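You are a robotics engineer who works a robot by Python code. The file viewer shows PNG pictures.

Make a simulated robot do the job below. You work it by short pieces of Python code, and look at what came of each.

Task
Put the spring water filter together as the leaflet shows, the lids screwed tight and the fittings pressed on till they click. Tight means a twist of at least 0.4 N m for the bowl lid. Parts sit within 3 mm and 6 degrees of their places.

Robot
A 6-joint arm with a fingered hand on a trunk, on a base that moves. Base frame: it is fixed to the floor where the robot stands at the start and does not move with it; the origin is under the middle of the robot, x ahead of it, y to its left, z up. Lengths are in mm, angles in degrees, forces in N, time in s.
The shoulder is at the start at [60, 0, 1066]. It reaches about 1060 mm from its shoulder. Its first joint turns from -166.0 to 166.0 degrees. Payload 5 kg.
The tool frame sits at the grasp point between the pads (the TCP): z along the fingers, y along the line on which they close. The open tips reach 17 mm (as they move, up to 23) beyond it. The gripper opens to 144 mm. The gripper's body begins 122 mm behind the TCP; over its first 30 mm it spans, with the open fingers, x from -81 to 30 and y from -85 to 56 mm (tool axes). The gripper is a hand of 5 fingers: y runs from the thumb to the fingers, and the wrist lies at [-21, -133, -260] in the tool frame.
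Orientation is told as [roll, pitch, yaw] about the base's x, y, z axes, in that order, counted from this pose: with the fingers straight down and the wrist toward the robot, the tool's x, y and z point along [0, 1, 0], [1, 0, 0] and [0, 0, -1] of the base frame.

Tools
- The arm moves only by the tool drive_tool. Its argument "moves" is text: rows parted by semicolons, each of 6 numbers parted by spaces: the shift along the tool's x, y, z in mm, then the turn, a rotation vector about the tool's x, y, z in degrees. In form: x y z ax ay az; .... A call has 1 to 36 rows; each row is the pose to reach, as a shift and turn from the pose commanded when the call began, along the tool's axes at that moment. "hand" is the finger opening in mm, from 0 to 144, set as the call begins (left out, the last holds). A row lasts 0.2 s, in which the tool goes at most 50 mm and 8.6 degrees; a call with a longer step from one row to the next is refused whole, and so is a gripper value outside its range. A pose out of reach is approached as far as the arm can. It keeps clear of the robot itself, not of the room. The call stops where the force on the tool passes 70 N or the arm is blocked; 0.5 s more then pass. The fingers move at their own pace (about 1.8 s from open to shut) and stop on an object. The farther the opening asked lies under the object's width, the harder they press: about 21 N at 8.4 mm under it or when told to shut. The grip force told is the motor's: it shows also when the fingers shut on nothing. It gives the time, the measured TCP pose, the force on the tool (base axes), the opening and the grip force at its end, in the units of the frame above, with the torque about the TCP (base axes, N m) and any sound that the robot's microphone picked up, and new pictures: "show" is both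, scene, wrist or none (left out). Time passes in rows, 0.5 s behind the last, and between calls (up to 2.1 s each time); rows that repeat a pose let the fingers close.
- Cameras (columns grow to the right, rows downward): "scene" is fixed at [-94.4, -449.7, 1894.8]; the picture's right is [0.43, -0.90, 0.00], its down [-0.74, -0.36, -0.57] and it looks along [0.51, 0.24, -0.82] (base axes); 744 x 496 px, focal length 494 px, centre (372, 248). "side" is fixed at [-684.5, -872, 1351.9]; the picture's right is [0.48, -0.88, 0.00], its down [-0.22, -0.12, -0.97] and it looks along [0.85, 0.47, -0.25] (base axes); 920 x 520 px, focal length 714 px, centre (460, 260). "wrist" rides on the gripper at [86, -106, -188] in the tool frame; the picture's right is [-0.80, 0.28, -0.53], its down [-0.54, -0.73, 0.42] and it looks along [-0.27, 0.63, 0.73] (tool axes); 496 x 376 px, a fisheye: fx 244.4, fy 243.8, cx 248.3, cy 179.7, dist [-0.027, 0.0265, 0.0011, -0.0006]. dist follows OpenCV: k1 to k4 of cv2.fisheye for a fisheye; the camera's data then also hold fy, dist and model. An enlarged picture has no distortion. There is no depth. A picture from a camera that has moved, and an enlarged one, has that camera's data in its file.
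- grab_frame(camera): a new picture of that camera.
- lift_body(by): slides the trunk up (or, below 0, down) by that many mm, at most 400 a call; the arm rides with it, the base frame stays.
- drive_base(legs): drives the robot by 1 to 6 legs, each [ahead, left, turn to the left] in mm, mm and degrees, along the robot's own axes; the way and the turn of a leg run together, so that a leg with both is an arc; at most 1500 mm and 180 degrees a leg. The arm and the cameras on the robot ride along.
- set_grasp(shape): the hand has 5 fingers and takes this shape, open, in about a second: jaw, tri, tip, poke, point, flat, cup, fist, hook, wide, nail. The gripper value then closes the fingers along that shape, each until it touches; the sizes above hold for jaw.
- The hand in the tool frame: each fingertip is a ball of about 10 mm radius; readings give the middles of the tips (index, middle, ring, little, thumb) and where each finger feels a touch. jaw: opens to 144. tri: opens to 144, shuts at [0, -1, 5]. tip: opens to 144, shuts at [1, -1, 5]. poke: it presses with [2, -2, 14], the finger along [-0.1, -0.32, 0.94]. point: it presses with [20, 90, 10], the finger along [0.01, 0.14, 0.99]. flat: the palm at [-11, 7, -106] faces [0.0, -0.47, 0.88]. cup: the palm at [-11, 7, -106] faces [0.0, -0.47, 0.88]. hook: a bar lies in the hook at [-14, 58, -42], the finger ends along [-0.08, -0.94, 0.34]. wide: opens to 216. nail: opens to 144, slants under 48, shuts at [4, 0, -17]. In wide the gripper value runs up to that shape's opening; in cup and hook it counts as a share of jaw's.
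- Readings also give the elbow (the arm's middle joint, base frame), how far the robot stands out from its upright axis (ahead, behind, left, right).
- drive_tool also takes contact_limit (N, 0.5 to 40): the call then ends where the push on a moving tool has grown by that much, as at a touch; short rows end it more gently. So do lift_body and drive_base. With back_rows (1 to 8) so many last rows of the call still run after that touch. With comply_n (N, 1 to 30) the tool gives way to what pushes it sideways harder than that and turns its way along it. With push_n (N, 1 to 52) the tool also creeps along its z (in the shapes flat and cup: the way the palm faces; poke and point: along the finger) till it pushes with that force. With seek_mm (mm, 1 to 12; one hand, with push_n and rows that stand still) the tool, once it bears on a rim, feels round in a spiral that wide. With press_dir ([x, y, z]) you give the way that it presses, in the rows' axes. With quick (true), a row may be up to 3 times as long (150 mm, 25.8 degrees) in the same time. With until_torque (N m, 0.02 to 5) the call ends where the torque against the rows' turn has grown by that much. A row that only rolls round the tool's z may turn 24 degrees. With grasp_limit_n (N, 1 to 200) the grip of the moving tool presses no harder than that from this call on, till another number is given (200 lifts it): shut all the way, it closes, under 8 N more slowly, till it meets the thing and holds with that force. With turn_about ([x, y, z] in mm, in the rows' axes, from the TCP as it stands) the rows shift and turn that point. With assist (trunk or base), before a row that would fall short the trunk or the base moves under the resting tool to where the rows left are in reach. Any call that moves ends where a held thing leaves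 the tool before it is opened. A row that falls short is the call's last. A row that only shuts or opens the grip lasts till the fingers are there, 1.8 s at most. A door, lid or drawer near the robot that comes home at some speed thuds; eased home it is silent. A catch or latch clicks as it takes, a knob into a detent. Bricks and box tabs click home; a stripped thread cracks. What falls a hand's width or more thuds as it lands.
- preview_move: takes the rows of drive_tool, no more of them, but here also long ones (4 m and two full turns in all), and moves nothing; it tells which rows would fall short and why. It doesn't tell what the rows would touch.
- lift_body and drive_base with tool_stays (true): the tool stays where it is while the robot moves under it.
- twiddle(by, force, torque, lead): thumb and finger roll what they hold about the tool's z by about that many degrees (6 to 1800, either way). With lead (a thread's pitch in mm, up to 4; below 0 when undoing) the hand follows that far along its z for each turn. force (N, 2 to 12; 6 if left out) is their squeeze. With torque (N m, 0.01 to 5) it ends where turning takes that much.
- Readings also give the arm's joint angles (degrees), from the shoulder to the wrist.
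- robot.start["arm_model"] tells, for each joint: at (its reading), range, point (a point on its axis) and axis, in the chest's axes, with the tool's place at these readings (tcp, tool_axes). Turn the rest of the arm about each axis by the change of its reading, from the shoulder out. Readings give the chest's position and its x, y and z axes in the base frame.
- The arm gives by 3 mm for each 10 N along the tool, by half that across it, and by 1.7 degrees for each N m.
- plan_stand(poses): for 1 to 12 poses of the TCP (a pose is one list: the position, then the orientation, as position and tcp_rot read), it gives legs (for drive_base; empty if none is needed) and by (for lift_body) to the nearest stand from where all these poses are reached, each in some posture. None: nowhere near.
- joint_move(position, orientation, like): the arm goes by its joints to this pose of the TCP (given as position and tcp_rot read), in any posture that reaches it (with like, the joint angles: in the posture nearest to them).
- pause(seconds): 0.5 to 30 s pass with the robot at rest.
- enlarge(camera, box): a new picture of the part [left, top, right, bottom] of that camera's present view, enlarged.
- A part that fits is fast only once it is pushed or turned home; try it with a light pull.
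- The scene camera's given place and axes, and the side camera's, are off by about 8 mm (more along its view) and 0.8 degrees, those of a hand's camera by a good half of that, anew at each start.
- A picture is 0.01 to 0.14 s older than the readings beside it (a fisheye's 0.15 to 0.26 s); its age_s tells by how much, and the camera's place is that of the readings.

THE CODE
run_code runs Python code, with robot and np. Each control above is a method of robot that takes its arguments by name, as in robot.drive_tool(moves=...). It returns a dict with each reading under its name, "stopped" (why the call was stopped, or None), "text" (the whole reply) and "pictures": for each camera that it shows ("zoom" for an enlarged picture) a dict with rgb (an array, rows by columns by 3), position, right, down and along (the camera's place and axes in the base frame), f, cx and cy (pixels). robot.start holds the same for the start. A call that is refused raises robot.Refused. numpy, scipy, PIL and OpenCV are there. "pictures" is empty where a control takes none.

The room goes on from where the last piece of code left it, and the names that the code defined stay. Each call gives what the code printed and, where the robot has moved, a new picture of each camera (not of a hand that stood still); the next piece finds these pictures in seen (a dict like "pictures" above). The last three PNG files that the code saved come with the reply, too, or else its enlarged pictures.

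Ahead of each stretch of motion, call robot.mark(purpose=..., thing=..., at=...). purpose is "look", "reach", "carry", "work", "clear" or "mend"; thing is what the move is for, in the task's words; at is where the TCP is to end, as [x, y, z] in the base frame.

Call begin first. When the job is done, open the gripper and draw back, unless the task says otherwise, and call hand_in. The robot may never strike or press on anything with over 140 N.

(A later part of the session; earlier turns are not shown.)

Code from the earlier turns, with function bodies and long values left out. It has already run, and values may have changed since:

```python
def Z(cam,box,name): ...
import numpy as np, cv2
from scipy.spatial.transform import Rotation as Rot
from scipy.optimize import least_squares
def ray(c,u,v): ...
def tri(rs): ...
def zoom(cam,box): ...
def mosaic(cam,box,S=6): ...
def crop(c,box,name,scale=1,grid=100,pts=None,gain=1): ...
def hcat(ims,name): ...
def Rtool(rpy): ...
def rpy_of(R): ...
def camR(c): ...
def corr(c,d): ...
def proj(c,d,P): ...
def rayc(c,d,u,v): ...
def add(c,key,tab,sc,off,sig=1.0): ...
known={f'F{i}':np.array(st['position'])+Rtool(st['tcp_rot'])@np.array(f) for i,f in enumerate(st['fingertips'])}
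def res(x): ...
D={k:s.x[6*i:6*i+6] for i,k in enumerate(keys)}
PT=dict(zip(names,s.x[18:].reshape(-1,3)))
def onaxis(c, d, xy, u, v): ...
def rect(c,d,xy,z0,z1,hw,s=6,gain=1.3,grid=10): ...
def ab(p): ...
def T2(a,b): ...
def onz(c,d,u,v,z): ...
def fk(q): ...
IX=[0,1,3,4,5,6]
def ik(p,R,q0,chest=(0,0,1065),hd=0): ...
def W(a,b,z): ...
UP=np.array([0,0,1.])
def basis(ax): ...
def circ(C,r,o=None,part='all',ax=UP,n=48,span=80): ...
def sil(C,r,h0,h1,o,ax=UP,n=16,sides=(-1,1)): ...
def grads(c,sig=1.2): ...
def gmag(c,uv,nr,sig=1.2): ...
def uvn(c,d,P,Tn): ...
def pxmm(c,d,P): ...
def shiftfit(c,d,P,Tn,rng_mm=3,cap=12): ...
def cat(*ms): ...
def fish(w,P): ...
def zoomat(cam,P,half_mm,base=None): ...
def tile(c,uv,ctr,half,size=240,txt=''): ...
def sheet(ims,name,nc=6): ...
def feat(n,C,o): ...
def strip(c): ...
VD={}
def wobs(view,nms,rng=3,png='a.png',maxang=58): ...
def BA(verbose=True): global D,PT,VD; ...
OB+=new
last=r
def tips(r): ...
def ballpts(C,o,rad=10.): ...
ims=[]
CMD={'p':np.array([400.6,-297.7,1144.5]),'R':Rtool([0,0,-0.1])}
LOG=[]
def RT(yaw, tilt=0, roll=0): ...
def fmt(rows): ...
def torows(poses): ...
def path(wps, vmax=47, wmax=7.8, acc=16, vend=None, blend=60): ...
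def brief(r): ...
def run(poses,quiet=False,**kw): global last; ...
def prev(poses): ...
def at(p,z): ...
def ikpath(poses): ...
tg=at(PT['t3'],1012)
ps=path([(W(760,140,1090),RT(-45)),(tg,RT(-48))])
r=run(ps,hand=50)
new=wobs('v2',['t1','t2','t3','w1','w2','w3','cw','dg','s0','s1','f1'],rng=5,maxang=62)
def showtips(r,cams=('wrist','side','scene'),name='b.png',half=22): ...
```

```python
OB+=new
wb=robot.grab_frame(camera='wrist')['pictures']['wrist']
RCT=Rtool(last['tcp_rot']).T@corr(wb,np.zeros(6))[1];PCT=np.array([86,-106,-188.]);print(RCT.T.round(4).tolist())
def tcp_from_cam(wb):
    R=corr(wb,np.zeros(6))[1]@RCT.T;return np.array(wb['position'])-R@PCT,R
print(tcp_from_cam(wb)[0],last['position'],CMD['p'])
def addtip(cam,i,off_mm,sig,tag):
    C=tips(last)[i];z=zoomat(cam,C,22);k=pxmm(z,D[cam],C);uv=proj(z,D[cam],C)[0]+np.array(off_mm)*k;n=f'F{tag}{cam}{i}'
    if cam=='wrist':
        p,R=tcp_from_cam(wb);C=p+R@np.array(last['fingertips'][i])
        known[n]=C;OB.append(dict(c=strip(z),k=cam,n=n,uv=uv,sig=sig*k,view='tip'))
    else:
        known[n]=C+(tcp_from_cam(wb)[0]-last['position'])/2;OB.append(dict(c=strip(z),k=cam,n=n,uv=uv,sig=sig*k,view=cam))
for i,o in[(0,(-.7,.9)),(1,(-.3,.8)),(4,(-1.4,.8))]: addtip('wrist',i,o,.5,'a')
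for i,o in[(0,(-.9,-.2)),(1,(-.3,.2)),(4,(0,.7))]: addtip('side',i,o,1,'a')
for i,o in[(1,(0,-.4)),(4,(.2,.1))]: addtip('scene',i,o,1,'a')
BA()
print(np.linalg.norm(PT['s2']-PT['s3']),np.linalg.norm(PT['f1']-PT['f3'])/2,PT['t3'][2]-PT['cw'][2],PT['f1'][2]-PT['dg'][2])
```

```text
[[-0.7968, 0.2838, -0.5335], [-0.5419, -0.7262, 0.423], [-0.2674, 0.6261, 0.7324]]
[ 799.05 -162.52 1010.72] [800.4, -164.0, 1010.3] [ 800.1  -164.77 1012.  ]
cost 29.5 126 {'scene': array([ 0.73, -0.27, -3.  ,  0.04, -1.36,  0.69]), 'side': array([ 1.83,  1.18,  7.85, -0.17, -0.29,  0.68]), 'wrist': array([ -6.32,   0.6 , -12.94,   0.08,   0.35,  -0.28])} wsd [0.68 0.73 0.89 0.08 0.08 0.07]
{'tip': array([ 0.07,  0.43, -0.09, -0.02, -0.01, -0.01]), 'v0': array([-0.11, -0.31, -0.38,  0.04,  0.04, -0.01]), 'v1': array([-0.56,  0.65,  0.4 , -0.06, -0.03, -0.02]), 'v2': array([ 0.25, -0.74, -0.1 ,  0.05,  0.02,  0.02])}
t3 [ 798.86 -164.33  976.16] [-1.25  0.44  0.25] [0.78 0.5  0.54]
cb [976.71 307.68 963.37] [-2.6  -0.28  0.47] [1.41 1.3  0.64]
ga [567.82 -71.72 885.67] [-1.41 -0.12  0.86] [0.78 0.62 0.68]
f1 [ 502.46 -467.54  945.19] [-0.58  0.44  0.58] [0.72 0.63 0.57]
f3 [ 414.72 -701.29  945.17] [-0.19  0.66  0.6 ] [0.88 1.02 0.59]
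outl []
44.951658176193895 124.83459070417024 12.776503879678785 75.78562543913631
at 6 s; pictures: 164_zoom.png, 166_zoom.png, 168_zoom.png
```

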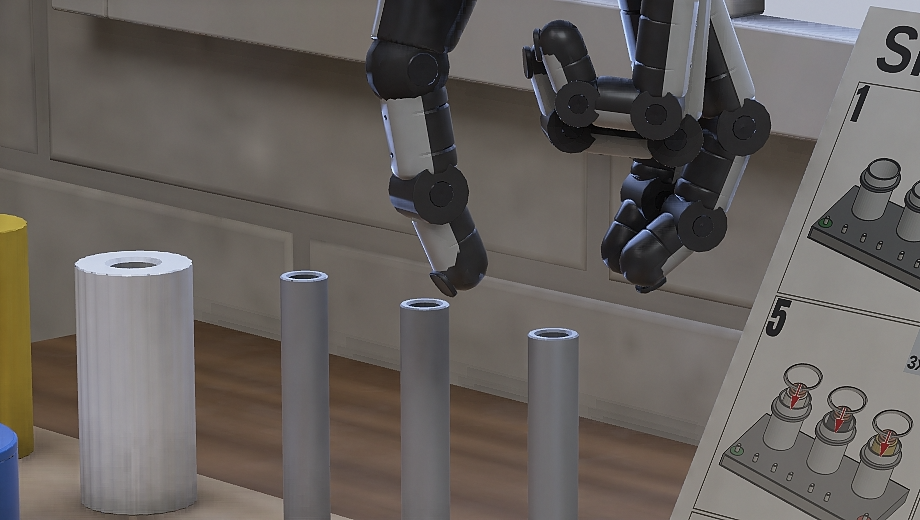

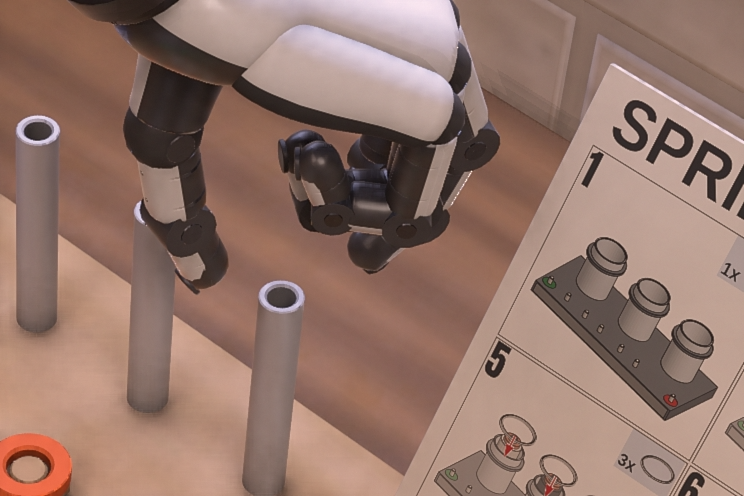

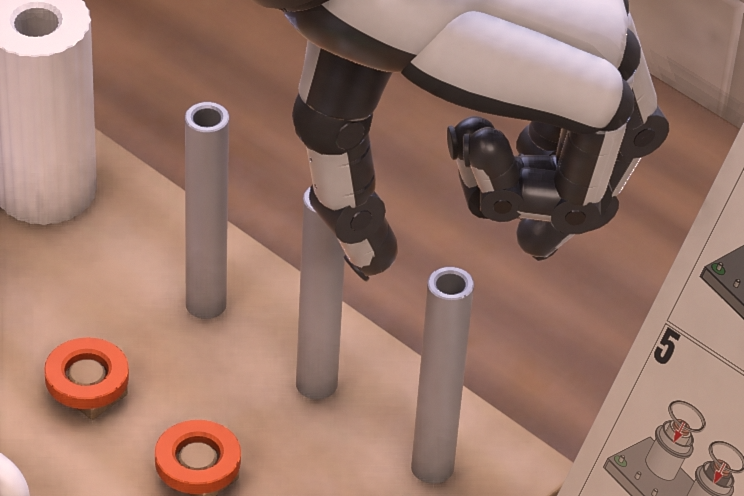

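```python
def true_tool(wb,vd):
    o,R=corr(wb,D['wrist']+vd);dt=D['wrist']+VD['tip']
    Rtc=RCT@Rot.from_rotvec(np.radians(dt[3:])).as_matrix();ptc=PCT+RCT@dt[:3]
    Rt=R@Rtc.T;return o-Rt@ptc,Rt
def pose_err(view):
    wb=robot.grab_frame(camera='wrist')['pictures']['wrist']
    p,R=true_tool(wb,VD[view]);print('true',p,rpy_of(R),'true-cmd',p-CMD['p'],np.degrees(Rot.from_matrix(R@CMD['R'].T).as_rotvec()));return p-CMD['p']
e=pose_err('v2')
Rg=RT(-48,4)
tg=at(PT['t3'],PT['t3'][2]-10)-Rg@np.array([0,1.5,5.2])-e
robot.mark(purpose='reach',thing='centre tube',at=tg.tolist())
r=run(path([(tg,Rg)],acc=10),hand=34)
def look(P,half=45,name='a.png',cams=('wrist','side','scene'),size=500,pts=None):
    ims=[];zs={}
    for cam in cams:
        z=zoomat(cam,P,half)
        if z is None: continue
        zs[cam]=z;c=proj(z,D[cam],P)[0]
        ims.append(tile(z,proj(z,D[cam],P if pts is None else pts),c,half*pxmm(z,D[cam],P),size,cam))
    if name: sheet(ims,name,3)
    return zs
look(PT['t3']);
```

```text
true [ 800.26 -162.99 1011.43] [  0.03   0.02 -47.6 ] true-cmd [ 0.16  1.78 -0.57] [ 0.03 -0.    0.4 ]
t 7.3 stop None pos [796.3, -163.1, 970.6] rot [0.0, -3.7, -47.9] dcmd [-1.15  1.63 -1.21] F [0.0, -0.1, -0.2] T [0.02, 0.03, -0.01] open 33.2 grip 0.1
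    fingertips: [[12.9, 25.2, 4.9], [-12.2, 24.8, 5.1], [-34.7, -9.3, -81.4], [-50.9, -10.9, -89.8], [0.5, -25.2, 3.7]]
    joint angles: [6.9, 17.2, 0.0, 102.6, -56.9, 42.4, 62.2]
    joints allow a turn about the tool's z of: [110.0, -20.0]
at 7 s; pictures: scene, wrist, side, a.png
```

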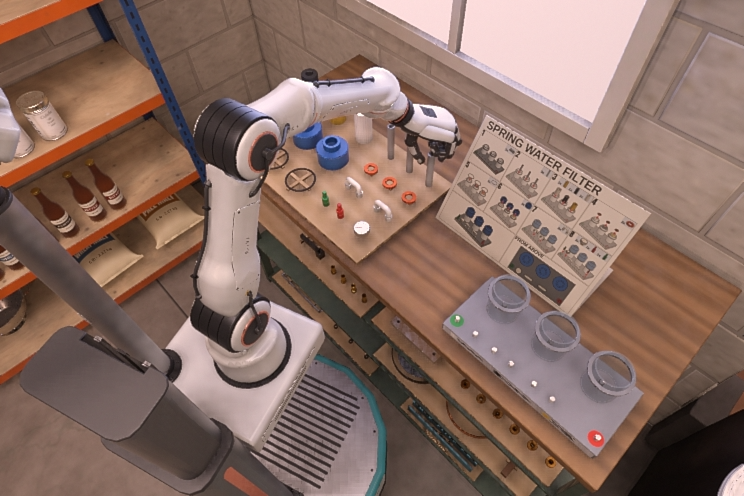

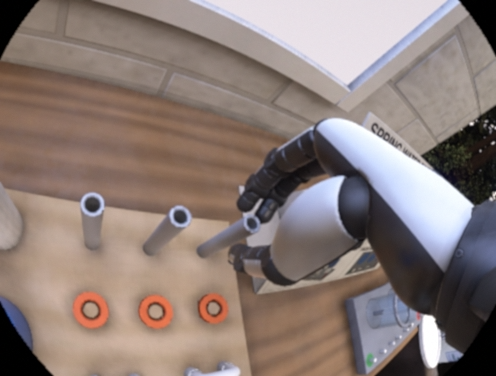

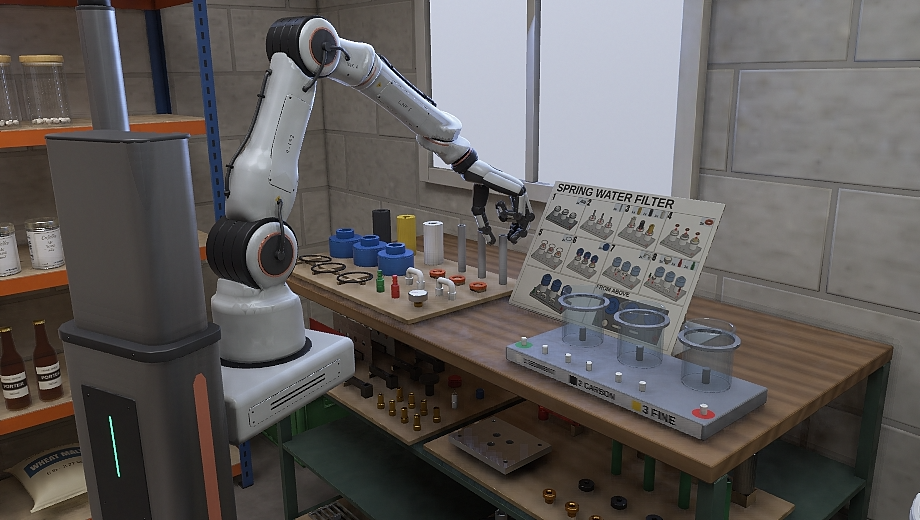

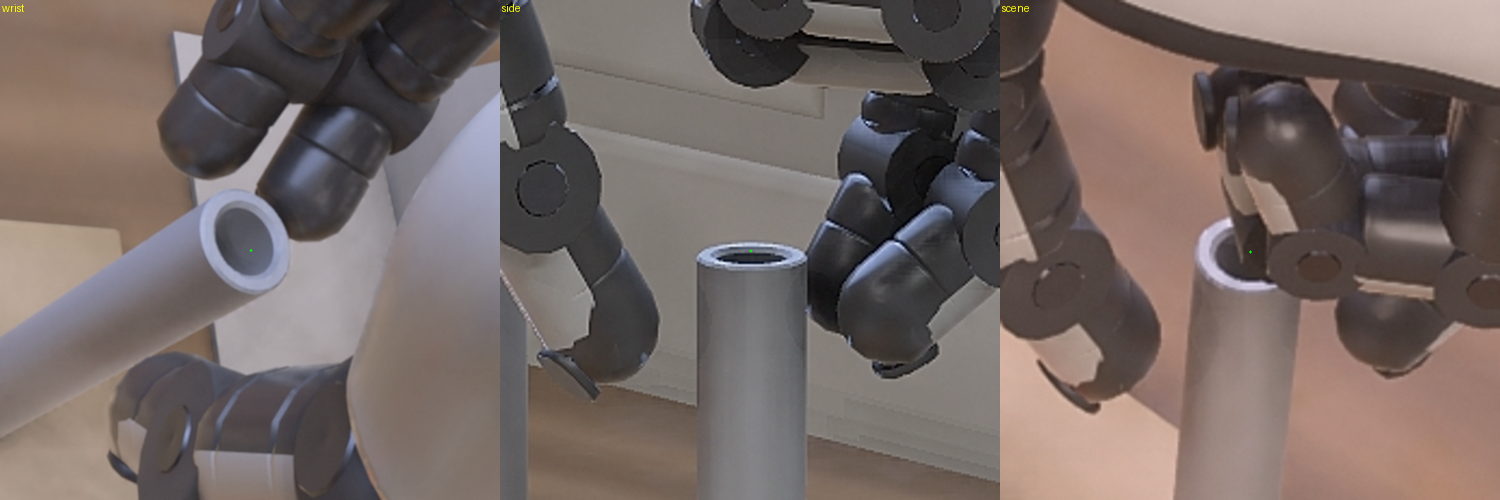

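```python
new=wobs('v3',['t1','t2','t3','w1','w2','w3','dg','s0'],rng=4,maxang=62,png=None)
OB+=new;BA()
e=pose_err('v3')
wb=robot.grab_frame(camera='wrist')['pictures']['wrist'];p,R=true_tool(wb,VD['v3']);print('tube in tool',R.T@(PT['t3']-UP*10-p))
```

```text
cost 34.6 134 {'scene': array([ 0.42,  0.11, -4.9 ,  0.05, -1.35,  0.71]), 'side': array([ 1.37,  1.2 ,  5.38, -0.18, -0.27,  0.69]), 'wrist': array([ -6.22,   0.82, -13.82,   0.07,   0.32,  -0.28])} wsd [0.66 0.68 0.79 0.08 0.07 0.07]
{'v0': array([-0.05, -0.3 , -0.34,  0.03,  0.06,  0.  ]), 'v1': array([-0.57,  0.57,  0.55, -0.07, -0.  ,  0.  ]), 'v2': array([-0.07, -1.4 ,  0.36,  0.06,  0.06,  0.05]), 'v3': array([ 0.28,  1.  , -0.79, -0.01, -0.1 , -0.06])}
t3 [ 799.31 -164.34  975.93] [ 0.45 -0.01 -0.23] [0.7  0.47 0.5 ]
cb [977.74 308.53 963.12] [ 1.03  0.85 -0.25] [1.33 1.19 0.61]
ga [567.83 -71.5  885.36] [ 0.01  0.22 -0.31] [0.76 0.58 0.64]
f1 [ 502.16 -468.01  944.99] [-0.29 -0.46 -0.2 ] [0.67 0.6  0.54]
f3 [ 414.2  -702.11  944.96] [-0.52 -0.82 -0.21] [0.81 0.94 0.56]
outl []
true [ 796.28 -163.16  971.79] [  0.04  -3.68 -47.91] true-cmd [-1.17  1.57 -0.02] [0.27 0.18 0.09]
tube in tool [1.45 2.52 6.03]
at 7 s; pictures: 184_zoom.png, 185_zoom.png, 186_zoom.png
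```

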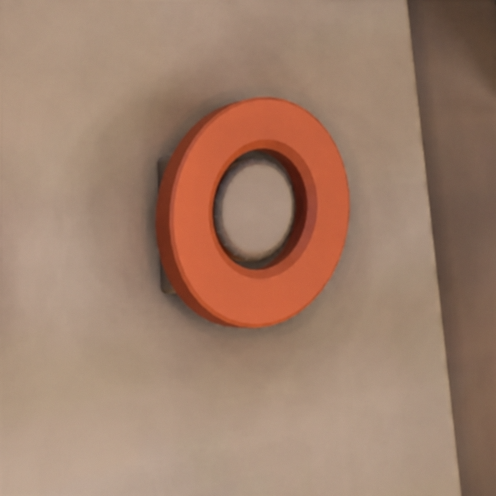

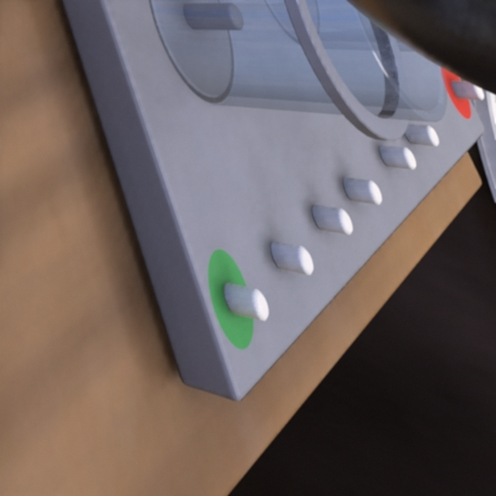

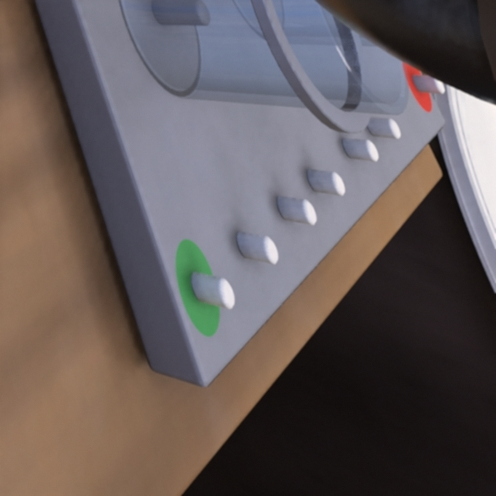

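```python
tg=CMD['p']+CMD['R']@np.array([1.1,0.3,0])
robot.mark(purpose='reach',thing='centre tube',at=tg.tolist())
r=run([(tg,CMD['R'])]*3,hand=0,grasp_limit_n=14)
look(PT['t3']-UP*55,75);
```

```text
t 8.4 stop None pos [797.9, -163.7, 970.6] rot [0.0, -3.7, -47.9] dcmd [-0.57  0.51 -1.23] F [0.3, -0.4, 0.5] T [0.01, 0.0, -0.01] open 4.6 grip 10.4
    mean force: [-0.07, -0.01, -0.01]
    fingertips: [[12.8, 12.5, 6.5], [-12.6, 13.9, 6.5], [-35.1, -9.9, -79.1], [-52.0, -11.3, -87.9], [-0.3, -19.3, 4.9]]
    touch: [[6.1, 6.8, 5.8], [-6.2, 6.3, 6.0], -, -, [-0.1, -8.6, 5.5]]
    joint angles: [6.9, 17.4, 0.0, 102.2, -56.8, 42.5, 62.0]
    joints allow a turn about the tool's z of: [110.0, -20.0]
at 8 s; pictures: scene, wrist, side, a.png
```

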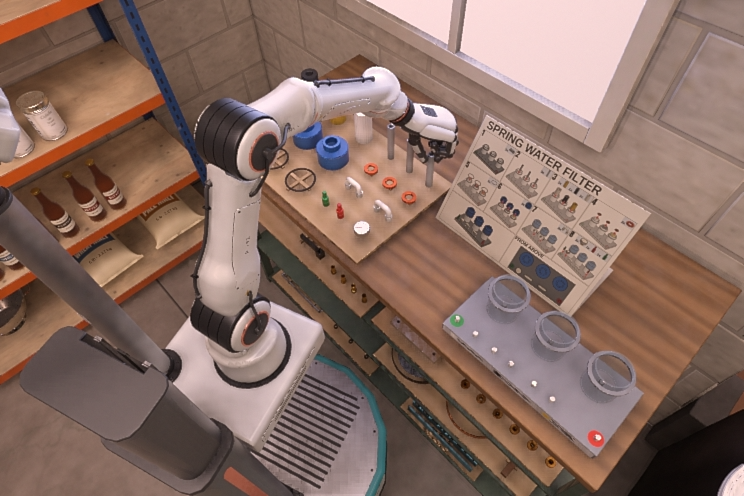

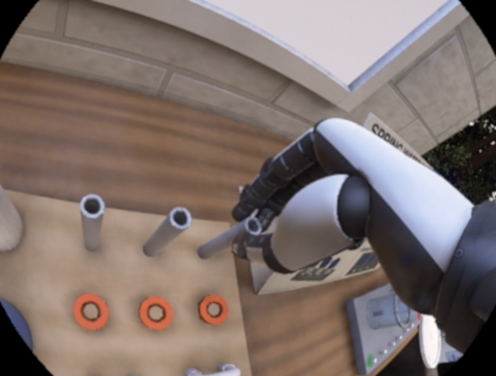

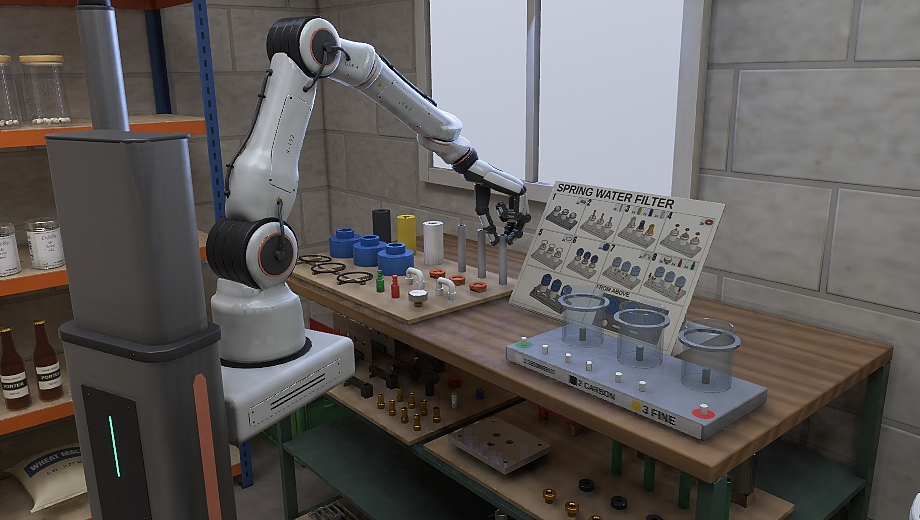

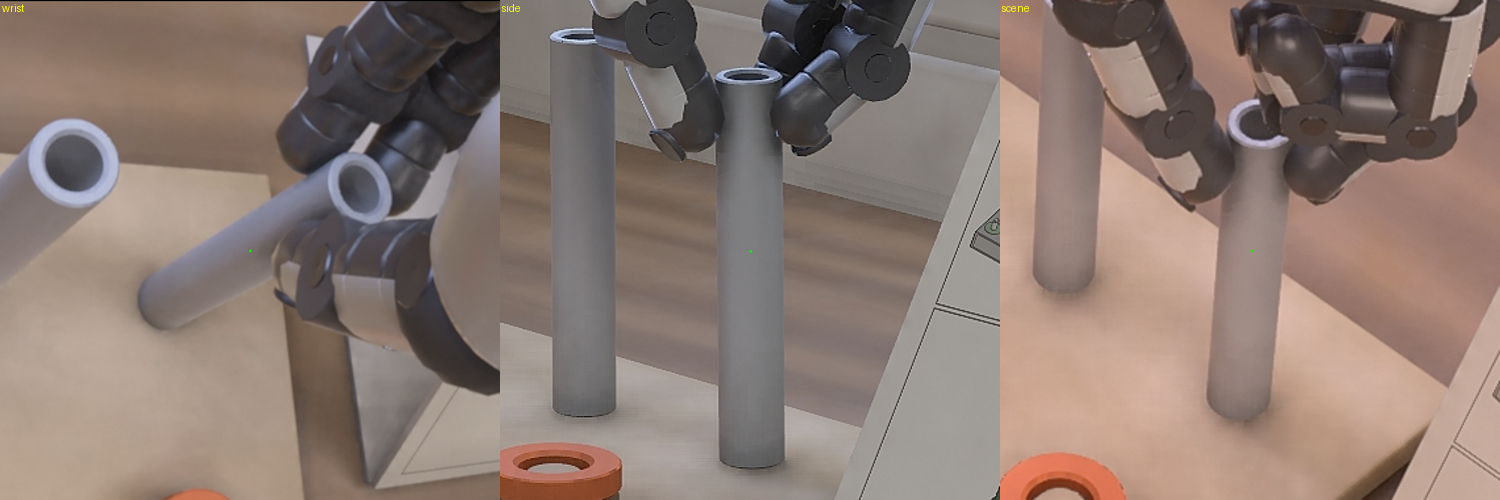

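```python
p0=CMD['p'].copy();Rg=RT(-48,4)
OFF_T=p0-at(PT['t3'],PT['t3'][2]-120)   # commanded TCP minus the tube's foot
print(OFF_T)
ZP=PT['dg'][2];print('plate',ZP)
tg=at(PT['f3'],ZP+25+10)+OFF_T
ps=path([(p0+UP*70,None,50),(W(700,40,1110),None,120),(at(tg,1112),None,45),(tg,None)],vend=6)
prev(ps);ikpath(ps)
robot.mark(purpose='carry',thing='centre tube',at=tg.tolist())
r=run(ps)
look(at(PT['f3'],950),90);
```

```text
[ -0.84   0.12 115.9 ]
plate 869.0757224521268
21 rows: every row is in reach
fingertips at the last pose, as now bent (base frame): [[432.0, -703.0, 1013.0], [415.0, -721.0, 1014.0], [377.0, -714.0, 1098.0], [363.0, -723.0, 1106.0], [401.0, -688.0, 1013.0]]
q min [  6.84  -8.66  70.98 -56.47  40.81 -59.68   0.  ] max [ 77.73  29.86 112.64  18.31  55.49  60.67   0.  ] step [ 6.64  6.27  8.03  7.27  4.87 10.18  0.  ]
t 13.7 stop None pos [414.2, -702.3, 1018.6] rot [-0.1, -3.8, -47.9] dcmd [ 0.84 -0.32 -1.38] F [-0.4, -0.2, 0.7] T [-0.02, 0.03, -0.02] open 6.5 grip 14.0
    fingertips: [[13.2, 11.7, 5.3], [-11.9, 13.6, 4.8], [-36.5, -5.9, -93.4], [-51.6, -7.9, -99.9], [-0.6, -16.1, 4.8]]
    touch: [[7.7, 7.0, 5.9], [-6.9, 8.1, 5.6], -, -, [0.0, -7.1, 4.2]]
    joint angles: [77.4, 29.5, 0.0, 77.8, 18.1, 46.1, -59.3]
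    joints allow a turn about the tool's z of: [120.0, -50.0]
at 14 s; pictures: scene, wrist, side, a.png
```

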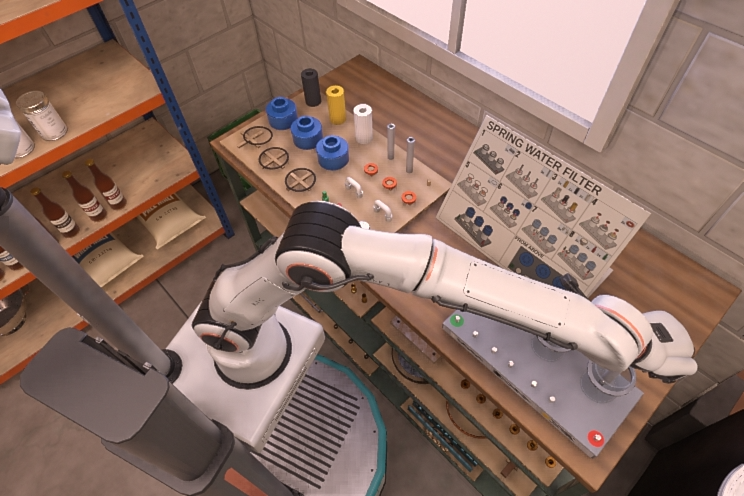

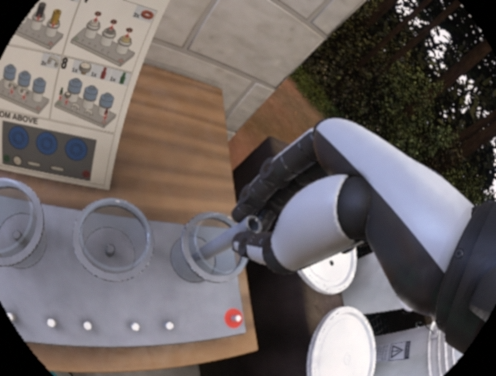

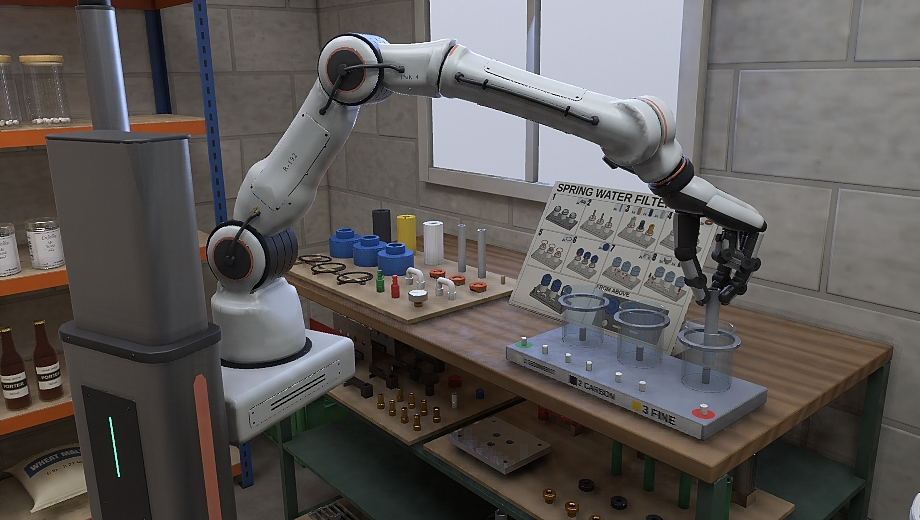

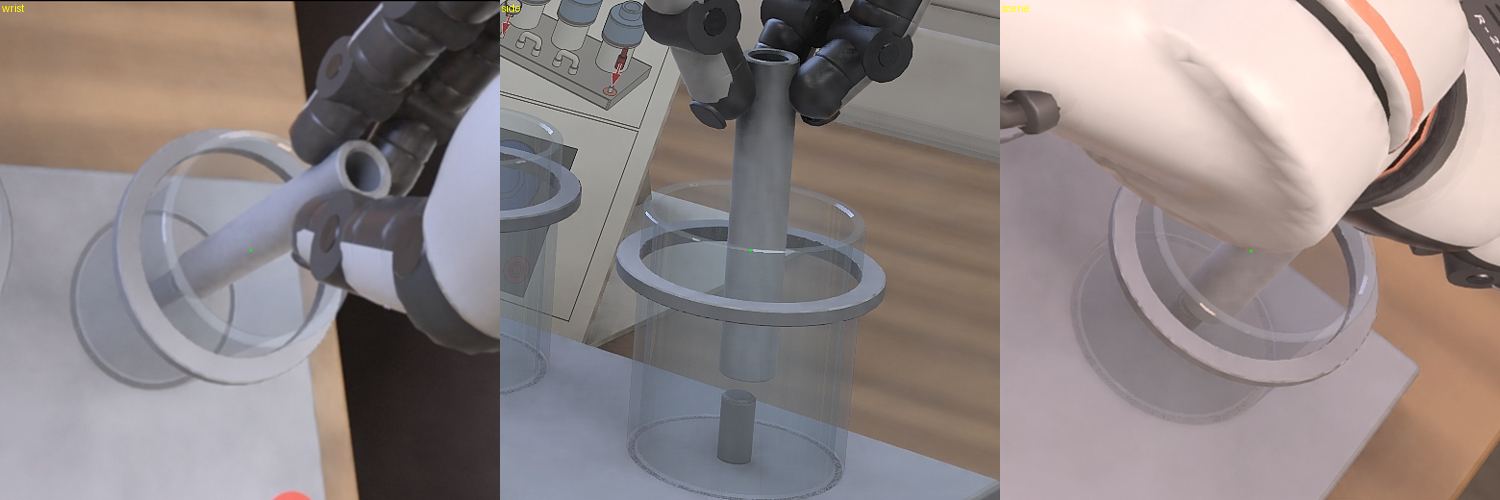

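```python
def axis_of(x): return Rot.from_rotvec(np.radians([x[3],x[4],0])).apply(UP)
def posefit(model,x0,views,rngs=(4,2,1,.6),prior=(5,5,5,2,2),png='a.png',size=520,thr=1.0):
    # model(x,o,cam)->(P,T); views: list of (picture,d)
    x=np.array(x0,float);prior=np.array(prior,float)
    for rg in rngs:
        data=[]
        for c,d in views:
            o,_=corr(c,d);P,Tn=model(x,o,c['cam']);uv,nr=uvn(c,d,P,Tn);k=pxmm(c,d,P.mean(0))
            s=np.linspace(-rg*k,rg*k,41);g=gmag(c,uv[:,None]+s[None,:,None]*nr[:,None],nr[:,None],1.2 if k<4 else 1.8)
            gw=g*np.exp(-.5*(s/(rg*k*.8))**2);j=gw.argmax(1);H,Wd=c['rgb'].shape[:2];ii=np.arange(len(j))
            jj=np.clip(j,1,39);ok=(j>0)&(j<40)&(g[ii,j]>thr)&(uv[:,0]>2)&(uv[:,0]<Wd-2)&(uv[:,1]>2)&(uv[:,1]<H-2)
            data.append((c,d,o,uv+s[j][:,None]*nr,nr,ok*np.minimum(g[ii,j]/3,1)**.5,k))
        def f(x):
            r=[(x-np.array(x0))/prior]
            for c,d,o,e,nr,w,k in data:
                q=((proj(c,d,model(x,o,c['cam'])[0])-e)*nr).sum(1)/k/max(.25,rg/4)
                r.append(w*np.sign(q)*np.sqrt(np.log1p(q*q)))
            return np.concatenate(r)
        s_=least_squares(f,x);x=s_.x
    sd=np.sqrt(np.diag(np.linalg.inv(s_.jac.T@s_.jac)))
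    if png:
        ims=[]
        for c,d in views:
            uv=proj(c,d,model(x,corr(c,d)[0],c['cam'])[0]);m=(uv.max(0)+uv.min(0))/2
            ims.append(tile(c,uv,m,np.abs(uv-m).max()*1.15+10,size,c['cam']))
        sheet(ims,png,3)
    return x,sd
def m_tube(x,o,cam):
    C=x[:3];ax=axis_of(x)
    ms=[sil(C,10,3,95,o,ax,n=30),circ(C+ax*.5,9.9,o,'near',ax,n=32)]
    if cam!='scene': ms+=[circ(C+ax*119.5,9.9,o,'far',ax,n=32),circ(C+ax*118.7,6.5,o,'all',ax,n=24)]
    return cat(*ms)
def pnp(nms,rng=4,png=None,maxang=62,keep=None):
    VD['cur']=np.zeros(6);ob=wobs('cur',nms,rng,png,maxang);VD.pop('cur')
    def f(v):
        e=np.array([(proj(o['c'],D['wrist']+v,PT[o['n']])[0]-o['uv'])/o['sig'] for o in ob]);e=e/(1+(e*e).sum(1,keepdims=True)/4)**.4
        return np.r_[e.ravel(),v/[.9,.9,.9,.1,.1,.1]]
    s=least_squares(f,np.zeros(6));print('pnp',s.x,{o['n']:round(float(v),1) for o,v in zip(ob,np.linalg.norm(s.fun[:-6].reshape(-1,2),axis=1))})
    if keep:
        for o in ob: o['view']=keep
        OB.extend(ob);VD[keep]=s.x
    return s.x
vd=pnp(['f1','f2','f3','dr','s1','s2','s3','s4','s5','s6'],keep='v4',png='b.png');BA();vd=VD['v4'];pose_err('v4')
def views3(P,half,vd,cams=('wrist','side','scene')):
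    out=[]
    for cam in cams:
        z=zoomat(cam,P,half)
        if z is not None: out.append((z,D[cam]+(vd if cam=='wrist' else 0)))
    return out
foot=CMD['p']-OFF_T
x,sd=posefit(m_tube,np.r_[foot,0,0],views3(foot+UP*60,70,vd))
print(x,sd,'foot - spigot',x[:3]-at(PT['f3'],ZP+25))
```

```text
pnp [ 0.85  2.19 -0.46 -0.06  0.07 -0.05] {'f1': 0.5, 'f2': 1.2, 'f3': 0.9, 'dr': 0.5, 's2': 1.8, 's3': 2.0, 's4': 1.4, 's5': 1.1, 's6': 0.4}
cost 44.4 143 {'scene': array([ 1.37,  0.47, -4.24,  0.05, -1.37,  0.6 ]), 'side': array([ 4.  ,  1.24,  5.96, -0.17, -0.36,  0.64]), 'wrist': array([ -5.94,   1.68, -13.65,   0.16,   0.33,  -0.37])} wsd [0.61 0.58 0.58 0.07 0.06 0.06]
{'v1': array([-0.5 ,  0.38,  0.81, -0.07, -0.02, -0.01]), 'v2': array([-0.21, -1.57,  0.18,  0.05,  0.04,  0.06]), 'v3': array([ 0.21,  0.8 , -0.99, -0.  , -0.12, -0.05]), 'v4': array([ 0.36,  0.98, -0.22, -0.02,  0.07, -0.01])}
t3 [ 798.97 -164.28  976.09] [-0.34  0.06  0.16] [0.68 0.46 0.5 ]
cb [976.2  308.41 963.25] [-1.54 -0.12  0.13] [1.19 0.97 0.6 ]
ga [567.46 -72.04 885.52] [-0.37 -0.53  0.16] [0.71 0.54 0.61]
f1 [ 502.65 -468.38  945.17] [ 0.48 -0.38  0.19] [0.61 0.46 0.52]
f3 [ 415.3  -702.4   945.15] [ 1.1  -0.29  0.19] [0.68 0.66 0.53]
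outl []
true [ 414.65 -702.   1018.24] [ -0.17  -3.98 -48.01] true-cmd [ 1.29 -0.01 -1.74] [-0.1   0.14 -0.02]
[ 414.84 -704.84  903.46   -0.76    0.59] [0.05 0.05 0.05 0.04 0.04] foot - spigot [-0.46 -2.44  9.38]
at 14 s; pictures: b.png, a.png
```

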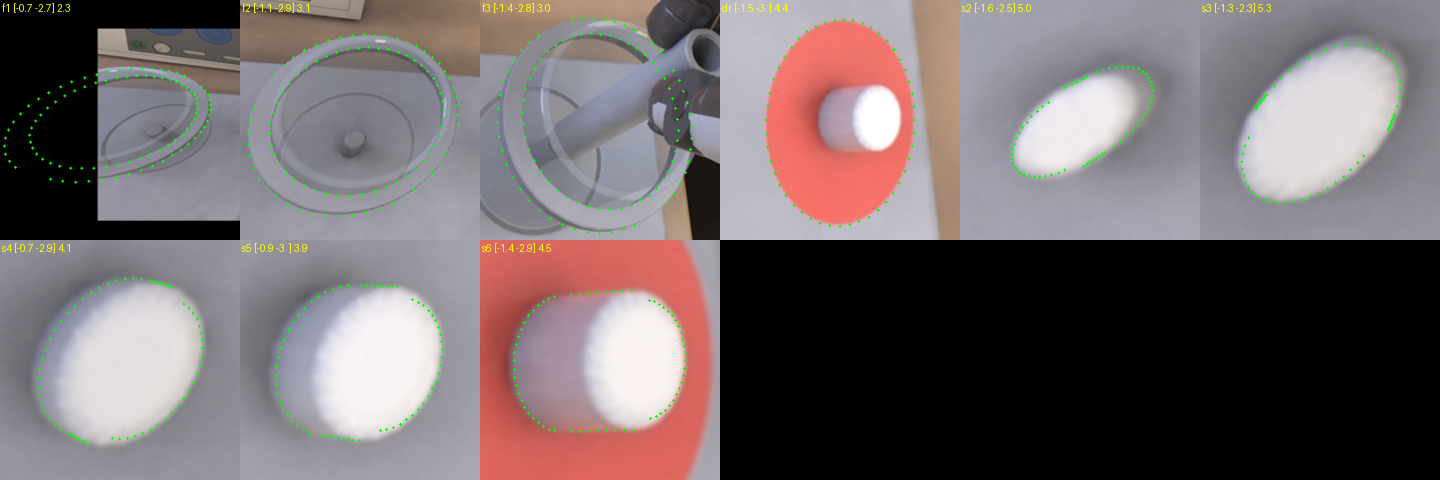

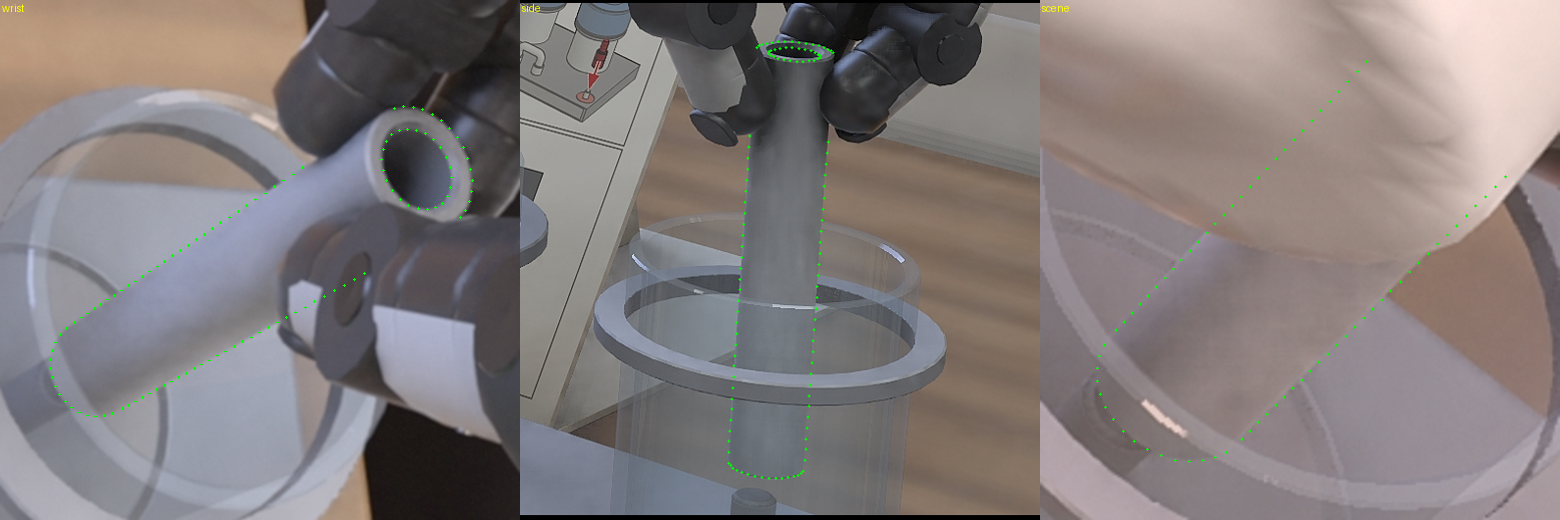

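```python
def aligned(x,target):
    # commanded pose that brings the part (foot x[:3], tilt x[3:5]) upright onto target
    Rc=Rot.from_rotvec(np.radians([x[3],x[4],0])).inv().as_matrix()
    return np.array(target)+Rc@(CMD['p']-x[:3]),Rc@CMD['R']
def insert(x,xy,zs,**kw):
    ps=[aligned(x,at(xy,z)) for z in zs];p0=CMD['p'].copy()
    r=run(ps,**kw);print('foot z now ~',x[2]+r['position'][2]-LOG[-2][2]['position'][2],'target',zs[-1]);return r
robot.mark(purpose='carry',thing='centre tube',at=aligned(x,at(PT['f3'],ZP))[0].tolist())
r=insert(x,PT['f3'],[ZP+30,ZP+26,ZP+21,ZP+16,ZP+11,ZP+6,ZP+2,ZP-1,ZP-3],contact_limit=8)
look(at(PT['f3'],930),75);
```

```text
t 15.7 stop None pos [413.4, -701.5, 985.1] rot [1.0, -3.8, -48.1] dcmd [ 0.77 -0.42  2.5 ] F [0.4, -0.5, 4.3] T [0.0, 0.0, 0.0] open 6.5 grip 14.2
    fingertips: [[13.2, 11.7, 5.3], [-11.9, 13.6, 4.8], [-36.5, -5.9, -93.4], [-51.6, -7.9, -99.9], [-0.6, -16.1, 4.8]]
    touch: [[7.8, 6.3, 5.9], [-7.3, 8.2, 4.9], -, -, [-0.8, -6.9, 5.8]]
    joint angles: [77.9, 31.3, 0.0, 80.0, 22.6, 43.1, -62.3]
    joints allow a turn about the tool's z of: [20.0, -60.0]
foot z now ~ 869.9570355428122 target 866.0757224521268
at 16 s; pictures: scene, wrist, side, a.png
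```

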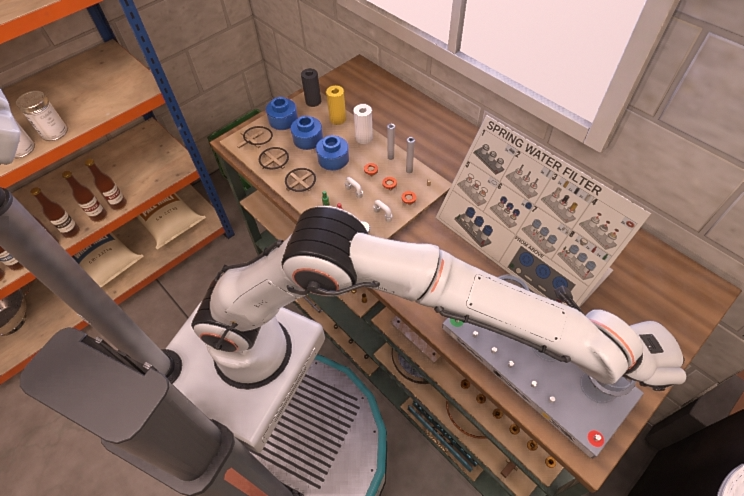

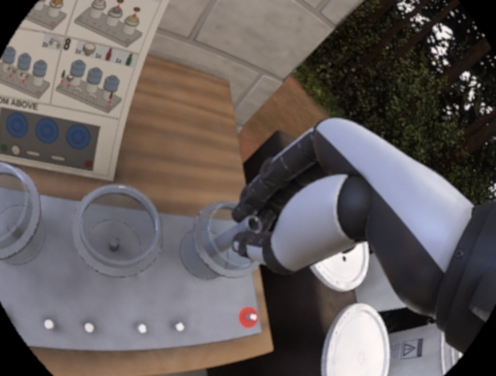

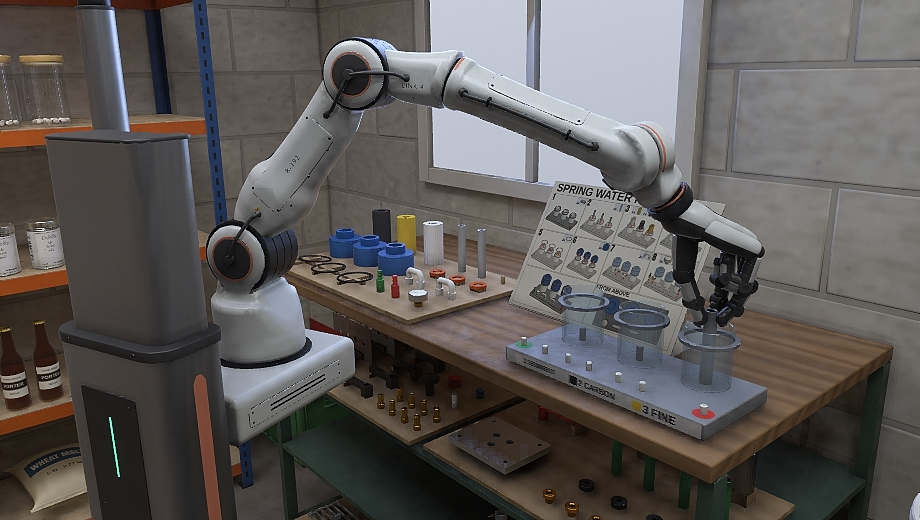

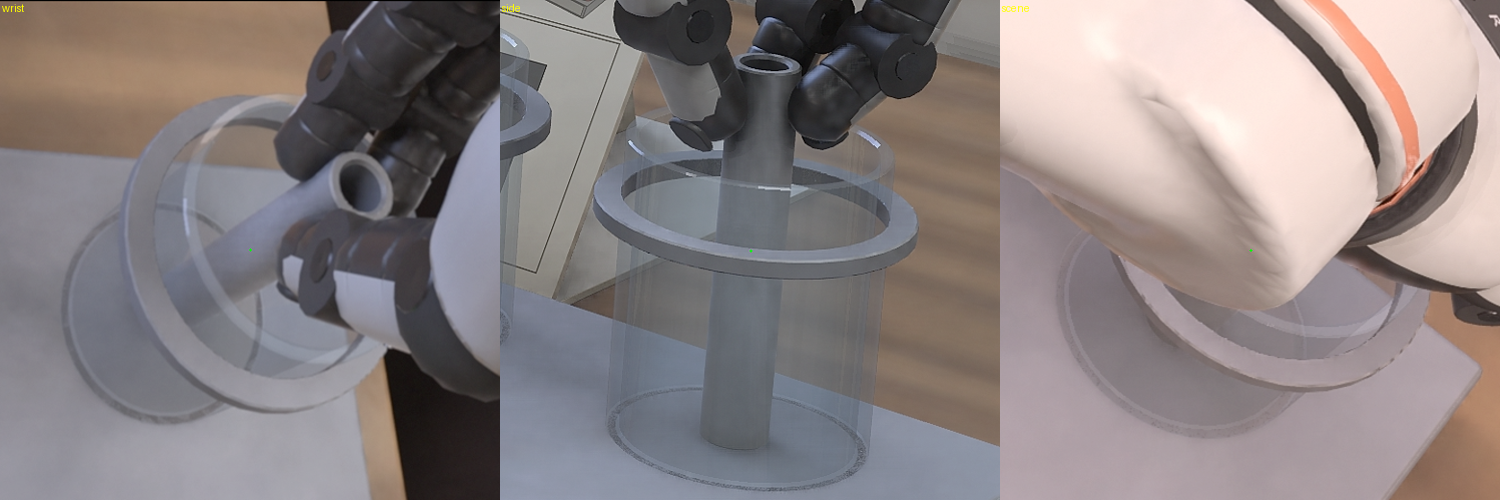

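```python
def release(hand,thing,n=2,up=1.5):
    robot.mark(purpose='clear',thing=thing,at=(CMD['p']+UP*up).tolist())
    return run([(CMD['p']+UP*up,CMD['R'])]*n,hand=hand,quiet=True)
def go(wps,purpose,thing,hold=0,pk={},**kw):
    ps=[(CMD['p']+UP*1.0*(i+1)/hold,CMD['R']) for i in range(hold)]+path(wps,**pk)
    r=robot.preview_move(moves=fmt(torows(ps[:36])))
    if 'every row is in reach' not in r['text']: print(r['text']);raise Exception('reach')
    assert len(ps)<=36,len(ps)
    robot.mark(purpose=purpose,thing=thing,at=[round(float(v),1) for v in ps[-1][0]])
    return run(ps,**kw)
def grasp_pose(top,depth,R,ctr=(0,1.5,5.2),e=(0,0,0)): return np.array(top)-UP*depth-R@np.array(ctr)-np.array(e)
ET=np.array([-.7,1.4,-.3])
tg=grasp_pose(PT['t2'],10,Rg,e=ET)
r=go([(CMD['p']+UP*65,None,45),(W(720,40,1065),Rg,120),(tg+UP*70,Rg,45),(tg,Rg)],'reach','centre tube',hold=2,hand=36,pk=dict(vend=6))
def check_grasp(C,nms,**kw):
    vd=pnp(nms,**kw);wb=robot.grab_frame(camera='wrist')['pictures']['wrist'];p,R=true_tool(wb,vd)
    q=R.T@(C-p);print('true-cmd',p-CMD['p'],'part in tool',q);return q,vd
q,vd=check_grasp(PT['t2']-UP*10,['t1','t2','w1','w2','w3','cw','l3'],keep='v5')
look(PT['t2'],45);
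```

```text
t 22.9 stop None pos [824.9, -92.3, 971.8] rot [0.0, -4.1, -47.9] dcmd [0.18 1.88 0.31] F [0.2, 0.3, 0.3] T [-0.02, 0.0, -0.01] open 36.0 grip 0.0
    fingertips: [[13.3, 28.0, 6.1], [-11.5, 28.8, 4.3], [-36.9, -9.0, -79.0], [-50.8, -12.2, -87.9], [-0.4, -29.1, 4.4]]
    joint angles: [-1.1, 20.7, 0.0, 97.7, -60.3, 49.3, 66.7]
    joints allow a turn about the tool's z of: [90.0, -30.0]
pnp [-1.32 -0.36 -1.91 -0.04 -0.09  0.07] {'t1': 0.4, 't2': 0.2, 'w1': 0.1, 'w2': 0.6, 'w3': 0.2, 'cw': 0.8}
true-cmd [0.69 3.08 0.25] part in tool [-2.17  1.76  5.77]
at 23 s; pictures: scene, wrist, side, a.png
```

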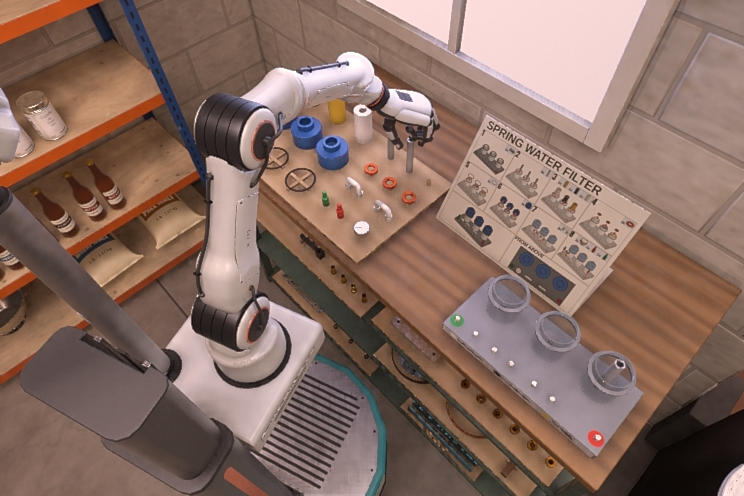

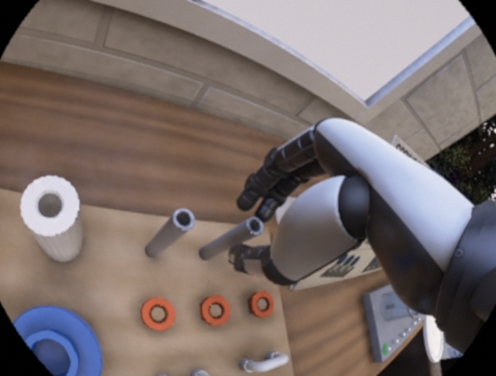

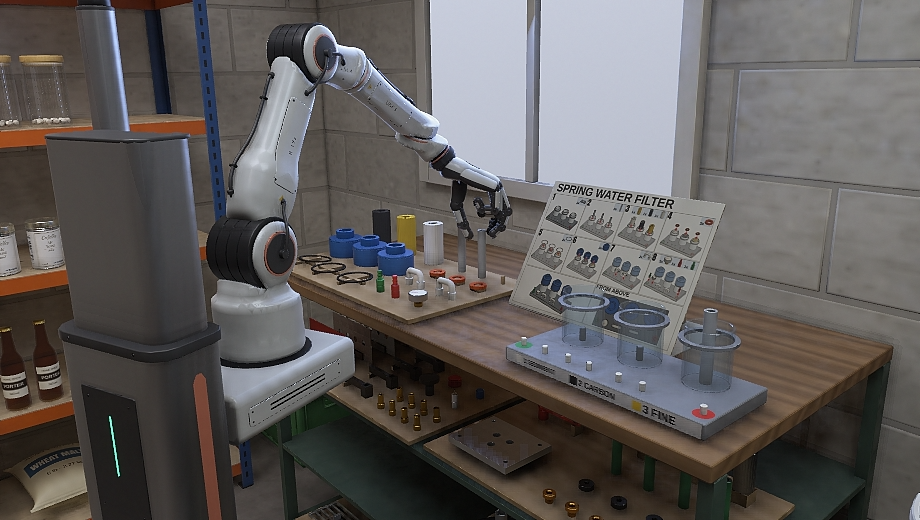

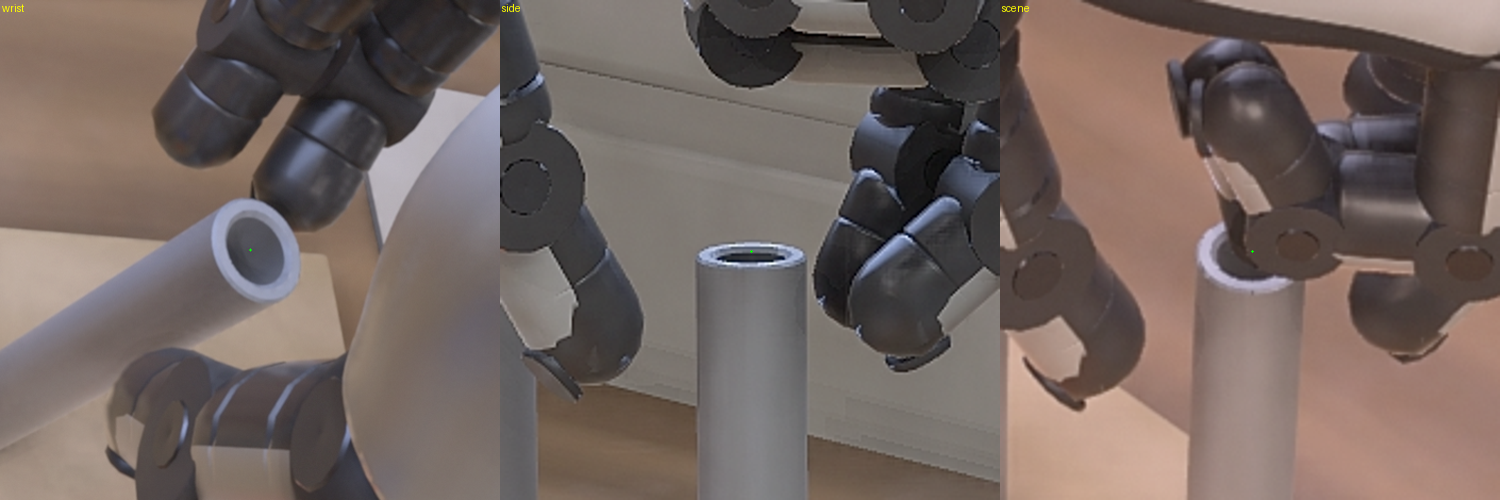

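```python
def close(q,ctr,thing,lim=14,n=3,hand=0):
    d=np.array(q)-np.array(ctr);d=CMD['R']@d;d[2]=0;tg=CMD['p']+d
    robot.mark(purpose='reach',thing=thing,at=tg.tolist())
    return run([(tg,CMD['R'])]*n,hand=hand,grasp_limit_n=lim)
def ntouch(r): return sum(t is not None and not isinstance(t,str) for t in r.get('touch',[]))
r=close(q,(0.2,1.0,5.5),'centre tube');print(r.get('touch'))
assert r['grip_force']>5
p0=CMD['p'].copy();OFF_T=p0-at(PT['t2'],PT['t2'][2]-120)
tg=at(PT['f2'],ZP+25+10)+OFF_T+np.array([-.8,2,0])
r=go([(p0+UP*80,None,45),(W(700,40,1110),None,120),(at(tg,1112),None,45),(tg,None)],'carry','centre tube',pk=dict(vend=6))
vd=pnp(['f1','f2','dr','dg','s0','s1','s2','s3','s4','s5'],keep='v6',maxang=58)
foot=CMD['p']-OFF_T
x,sd=posefit(m_tube,np.r_[foot,0,0],views3(foot+UP*60,70,vd,('wrist','side')))
print(x,sd,'foot - spigot',x[:3]-at(PT['f2'],ZP+25))
```

```text
t 23.9 stop None pos [824.7, -95.8, 969.5] rot [-0.1, -4.1, -47.9] dcmd [ 1.22  0.54 -1.99] F [-0.5, -0.1, 0.9] T [-0.01, -0.01, 0.03] open 14.0 grip 0.1
    mean force: [-0.22, -0.2, 0.19]
    fingertips: [[12.8, 13.6, 5.3], [-11.9, 16.5, 4.6], [-36.9, -9.0, -79.0], [-50.8, -12.2, -87.9], [-0.3, -20.1, 4.2]]
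    touch: [[6.1, 6.9, 5.8], -, -, -, [0.0, -10.4, 4.7]]
    joint angles: [-0.8, 20.7, 0.0, 97.9, -60.3, 49.0, 66.6]
    joints allow a turn about the tool's z of: [90.0, -30.0]
[[6.1, 6.9, 5.8], None, None, None, [0.0, -10.4, 4.7]]
Traceback (most recent call last):
  File "code28", line 8, in <module>
    assert r['grip_force']>5
           ^^^^^^^^^^^^^^^^^
AssertionError
at 24 s; pictures: scene, wrist, side
```

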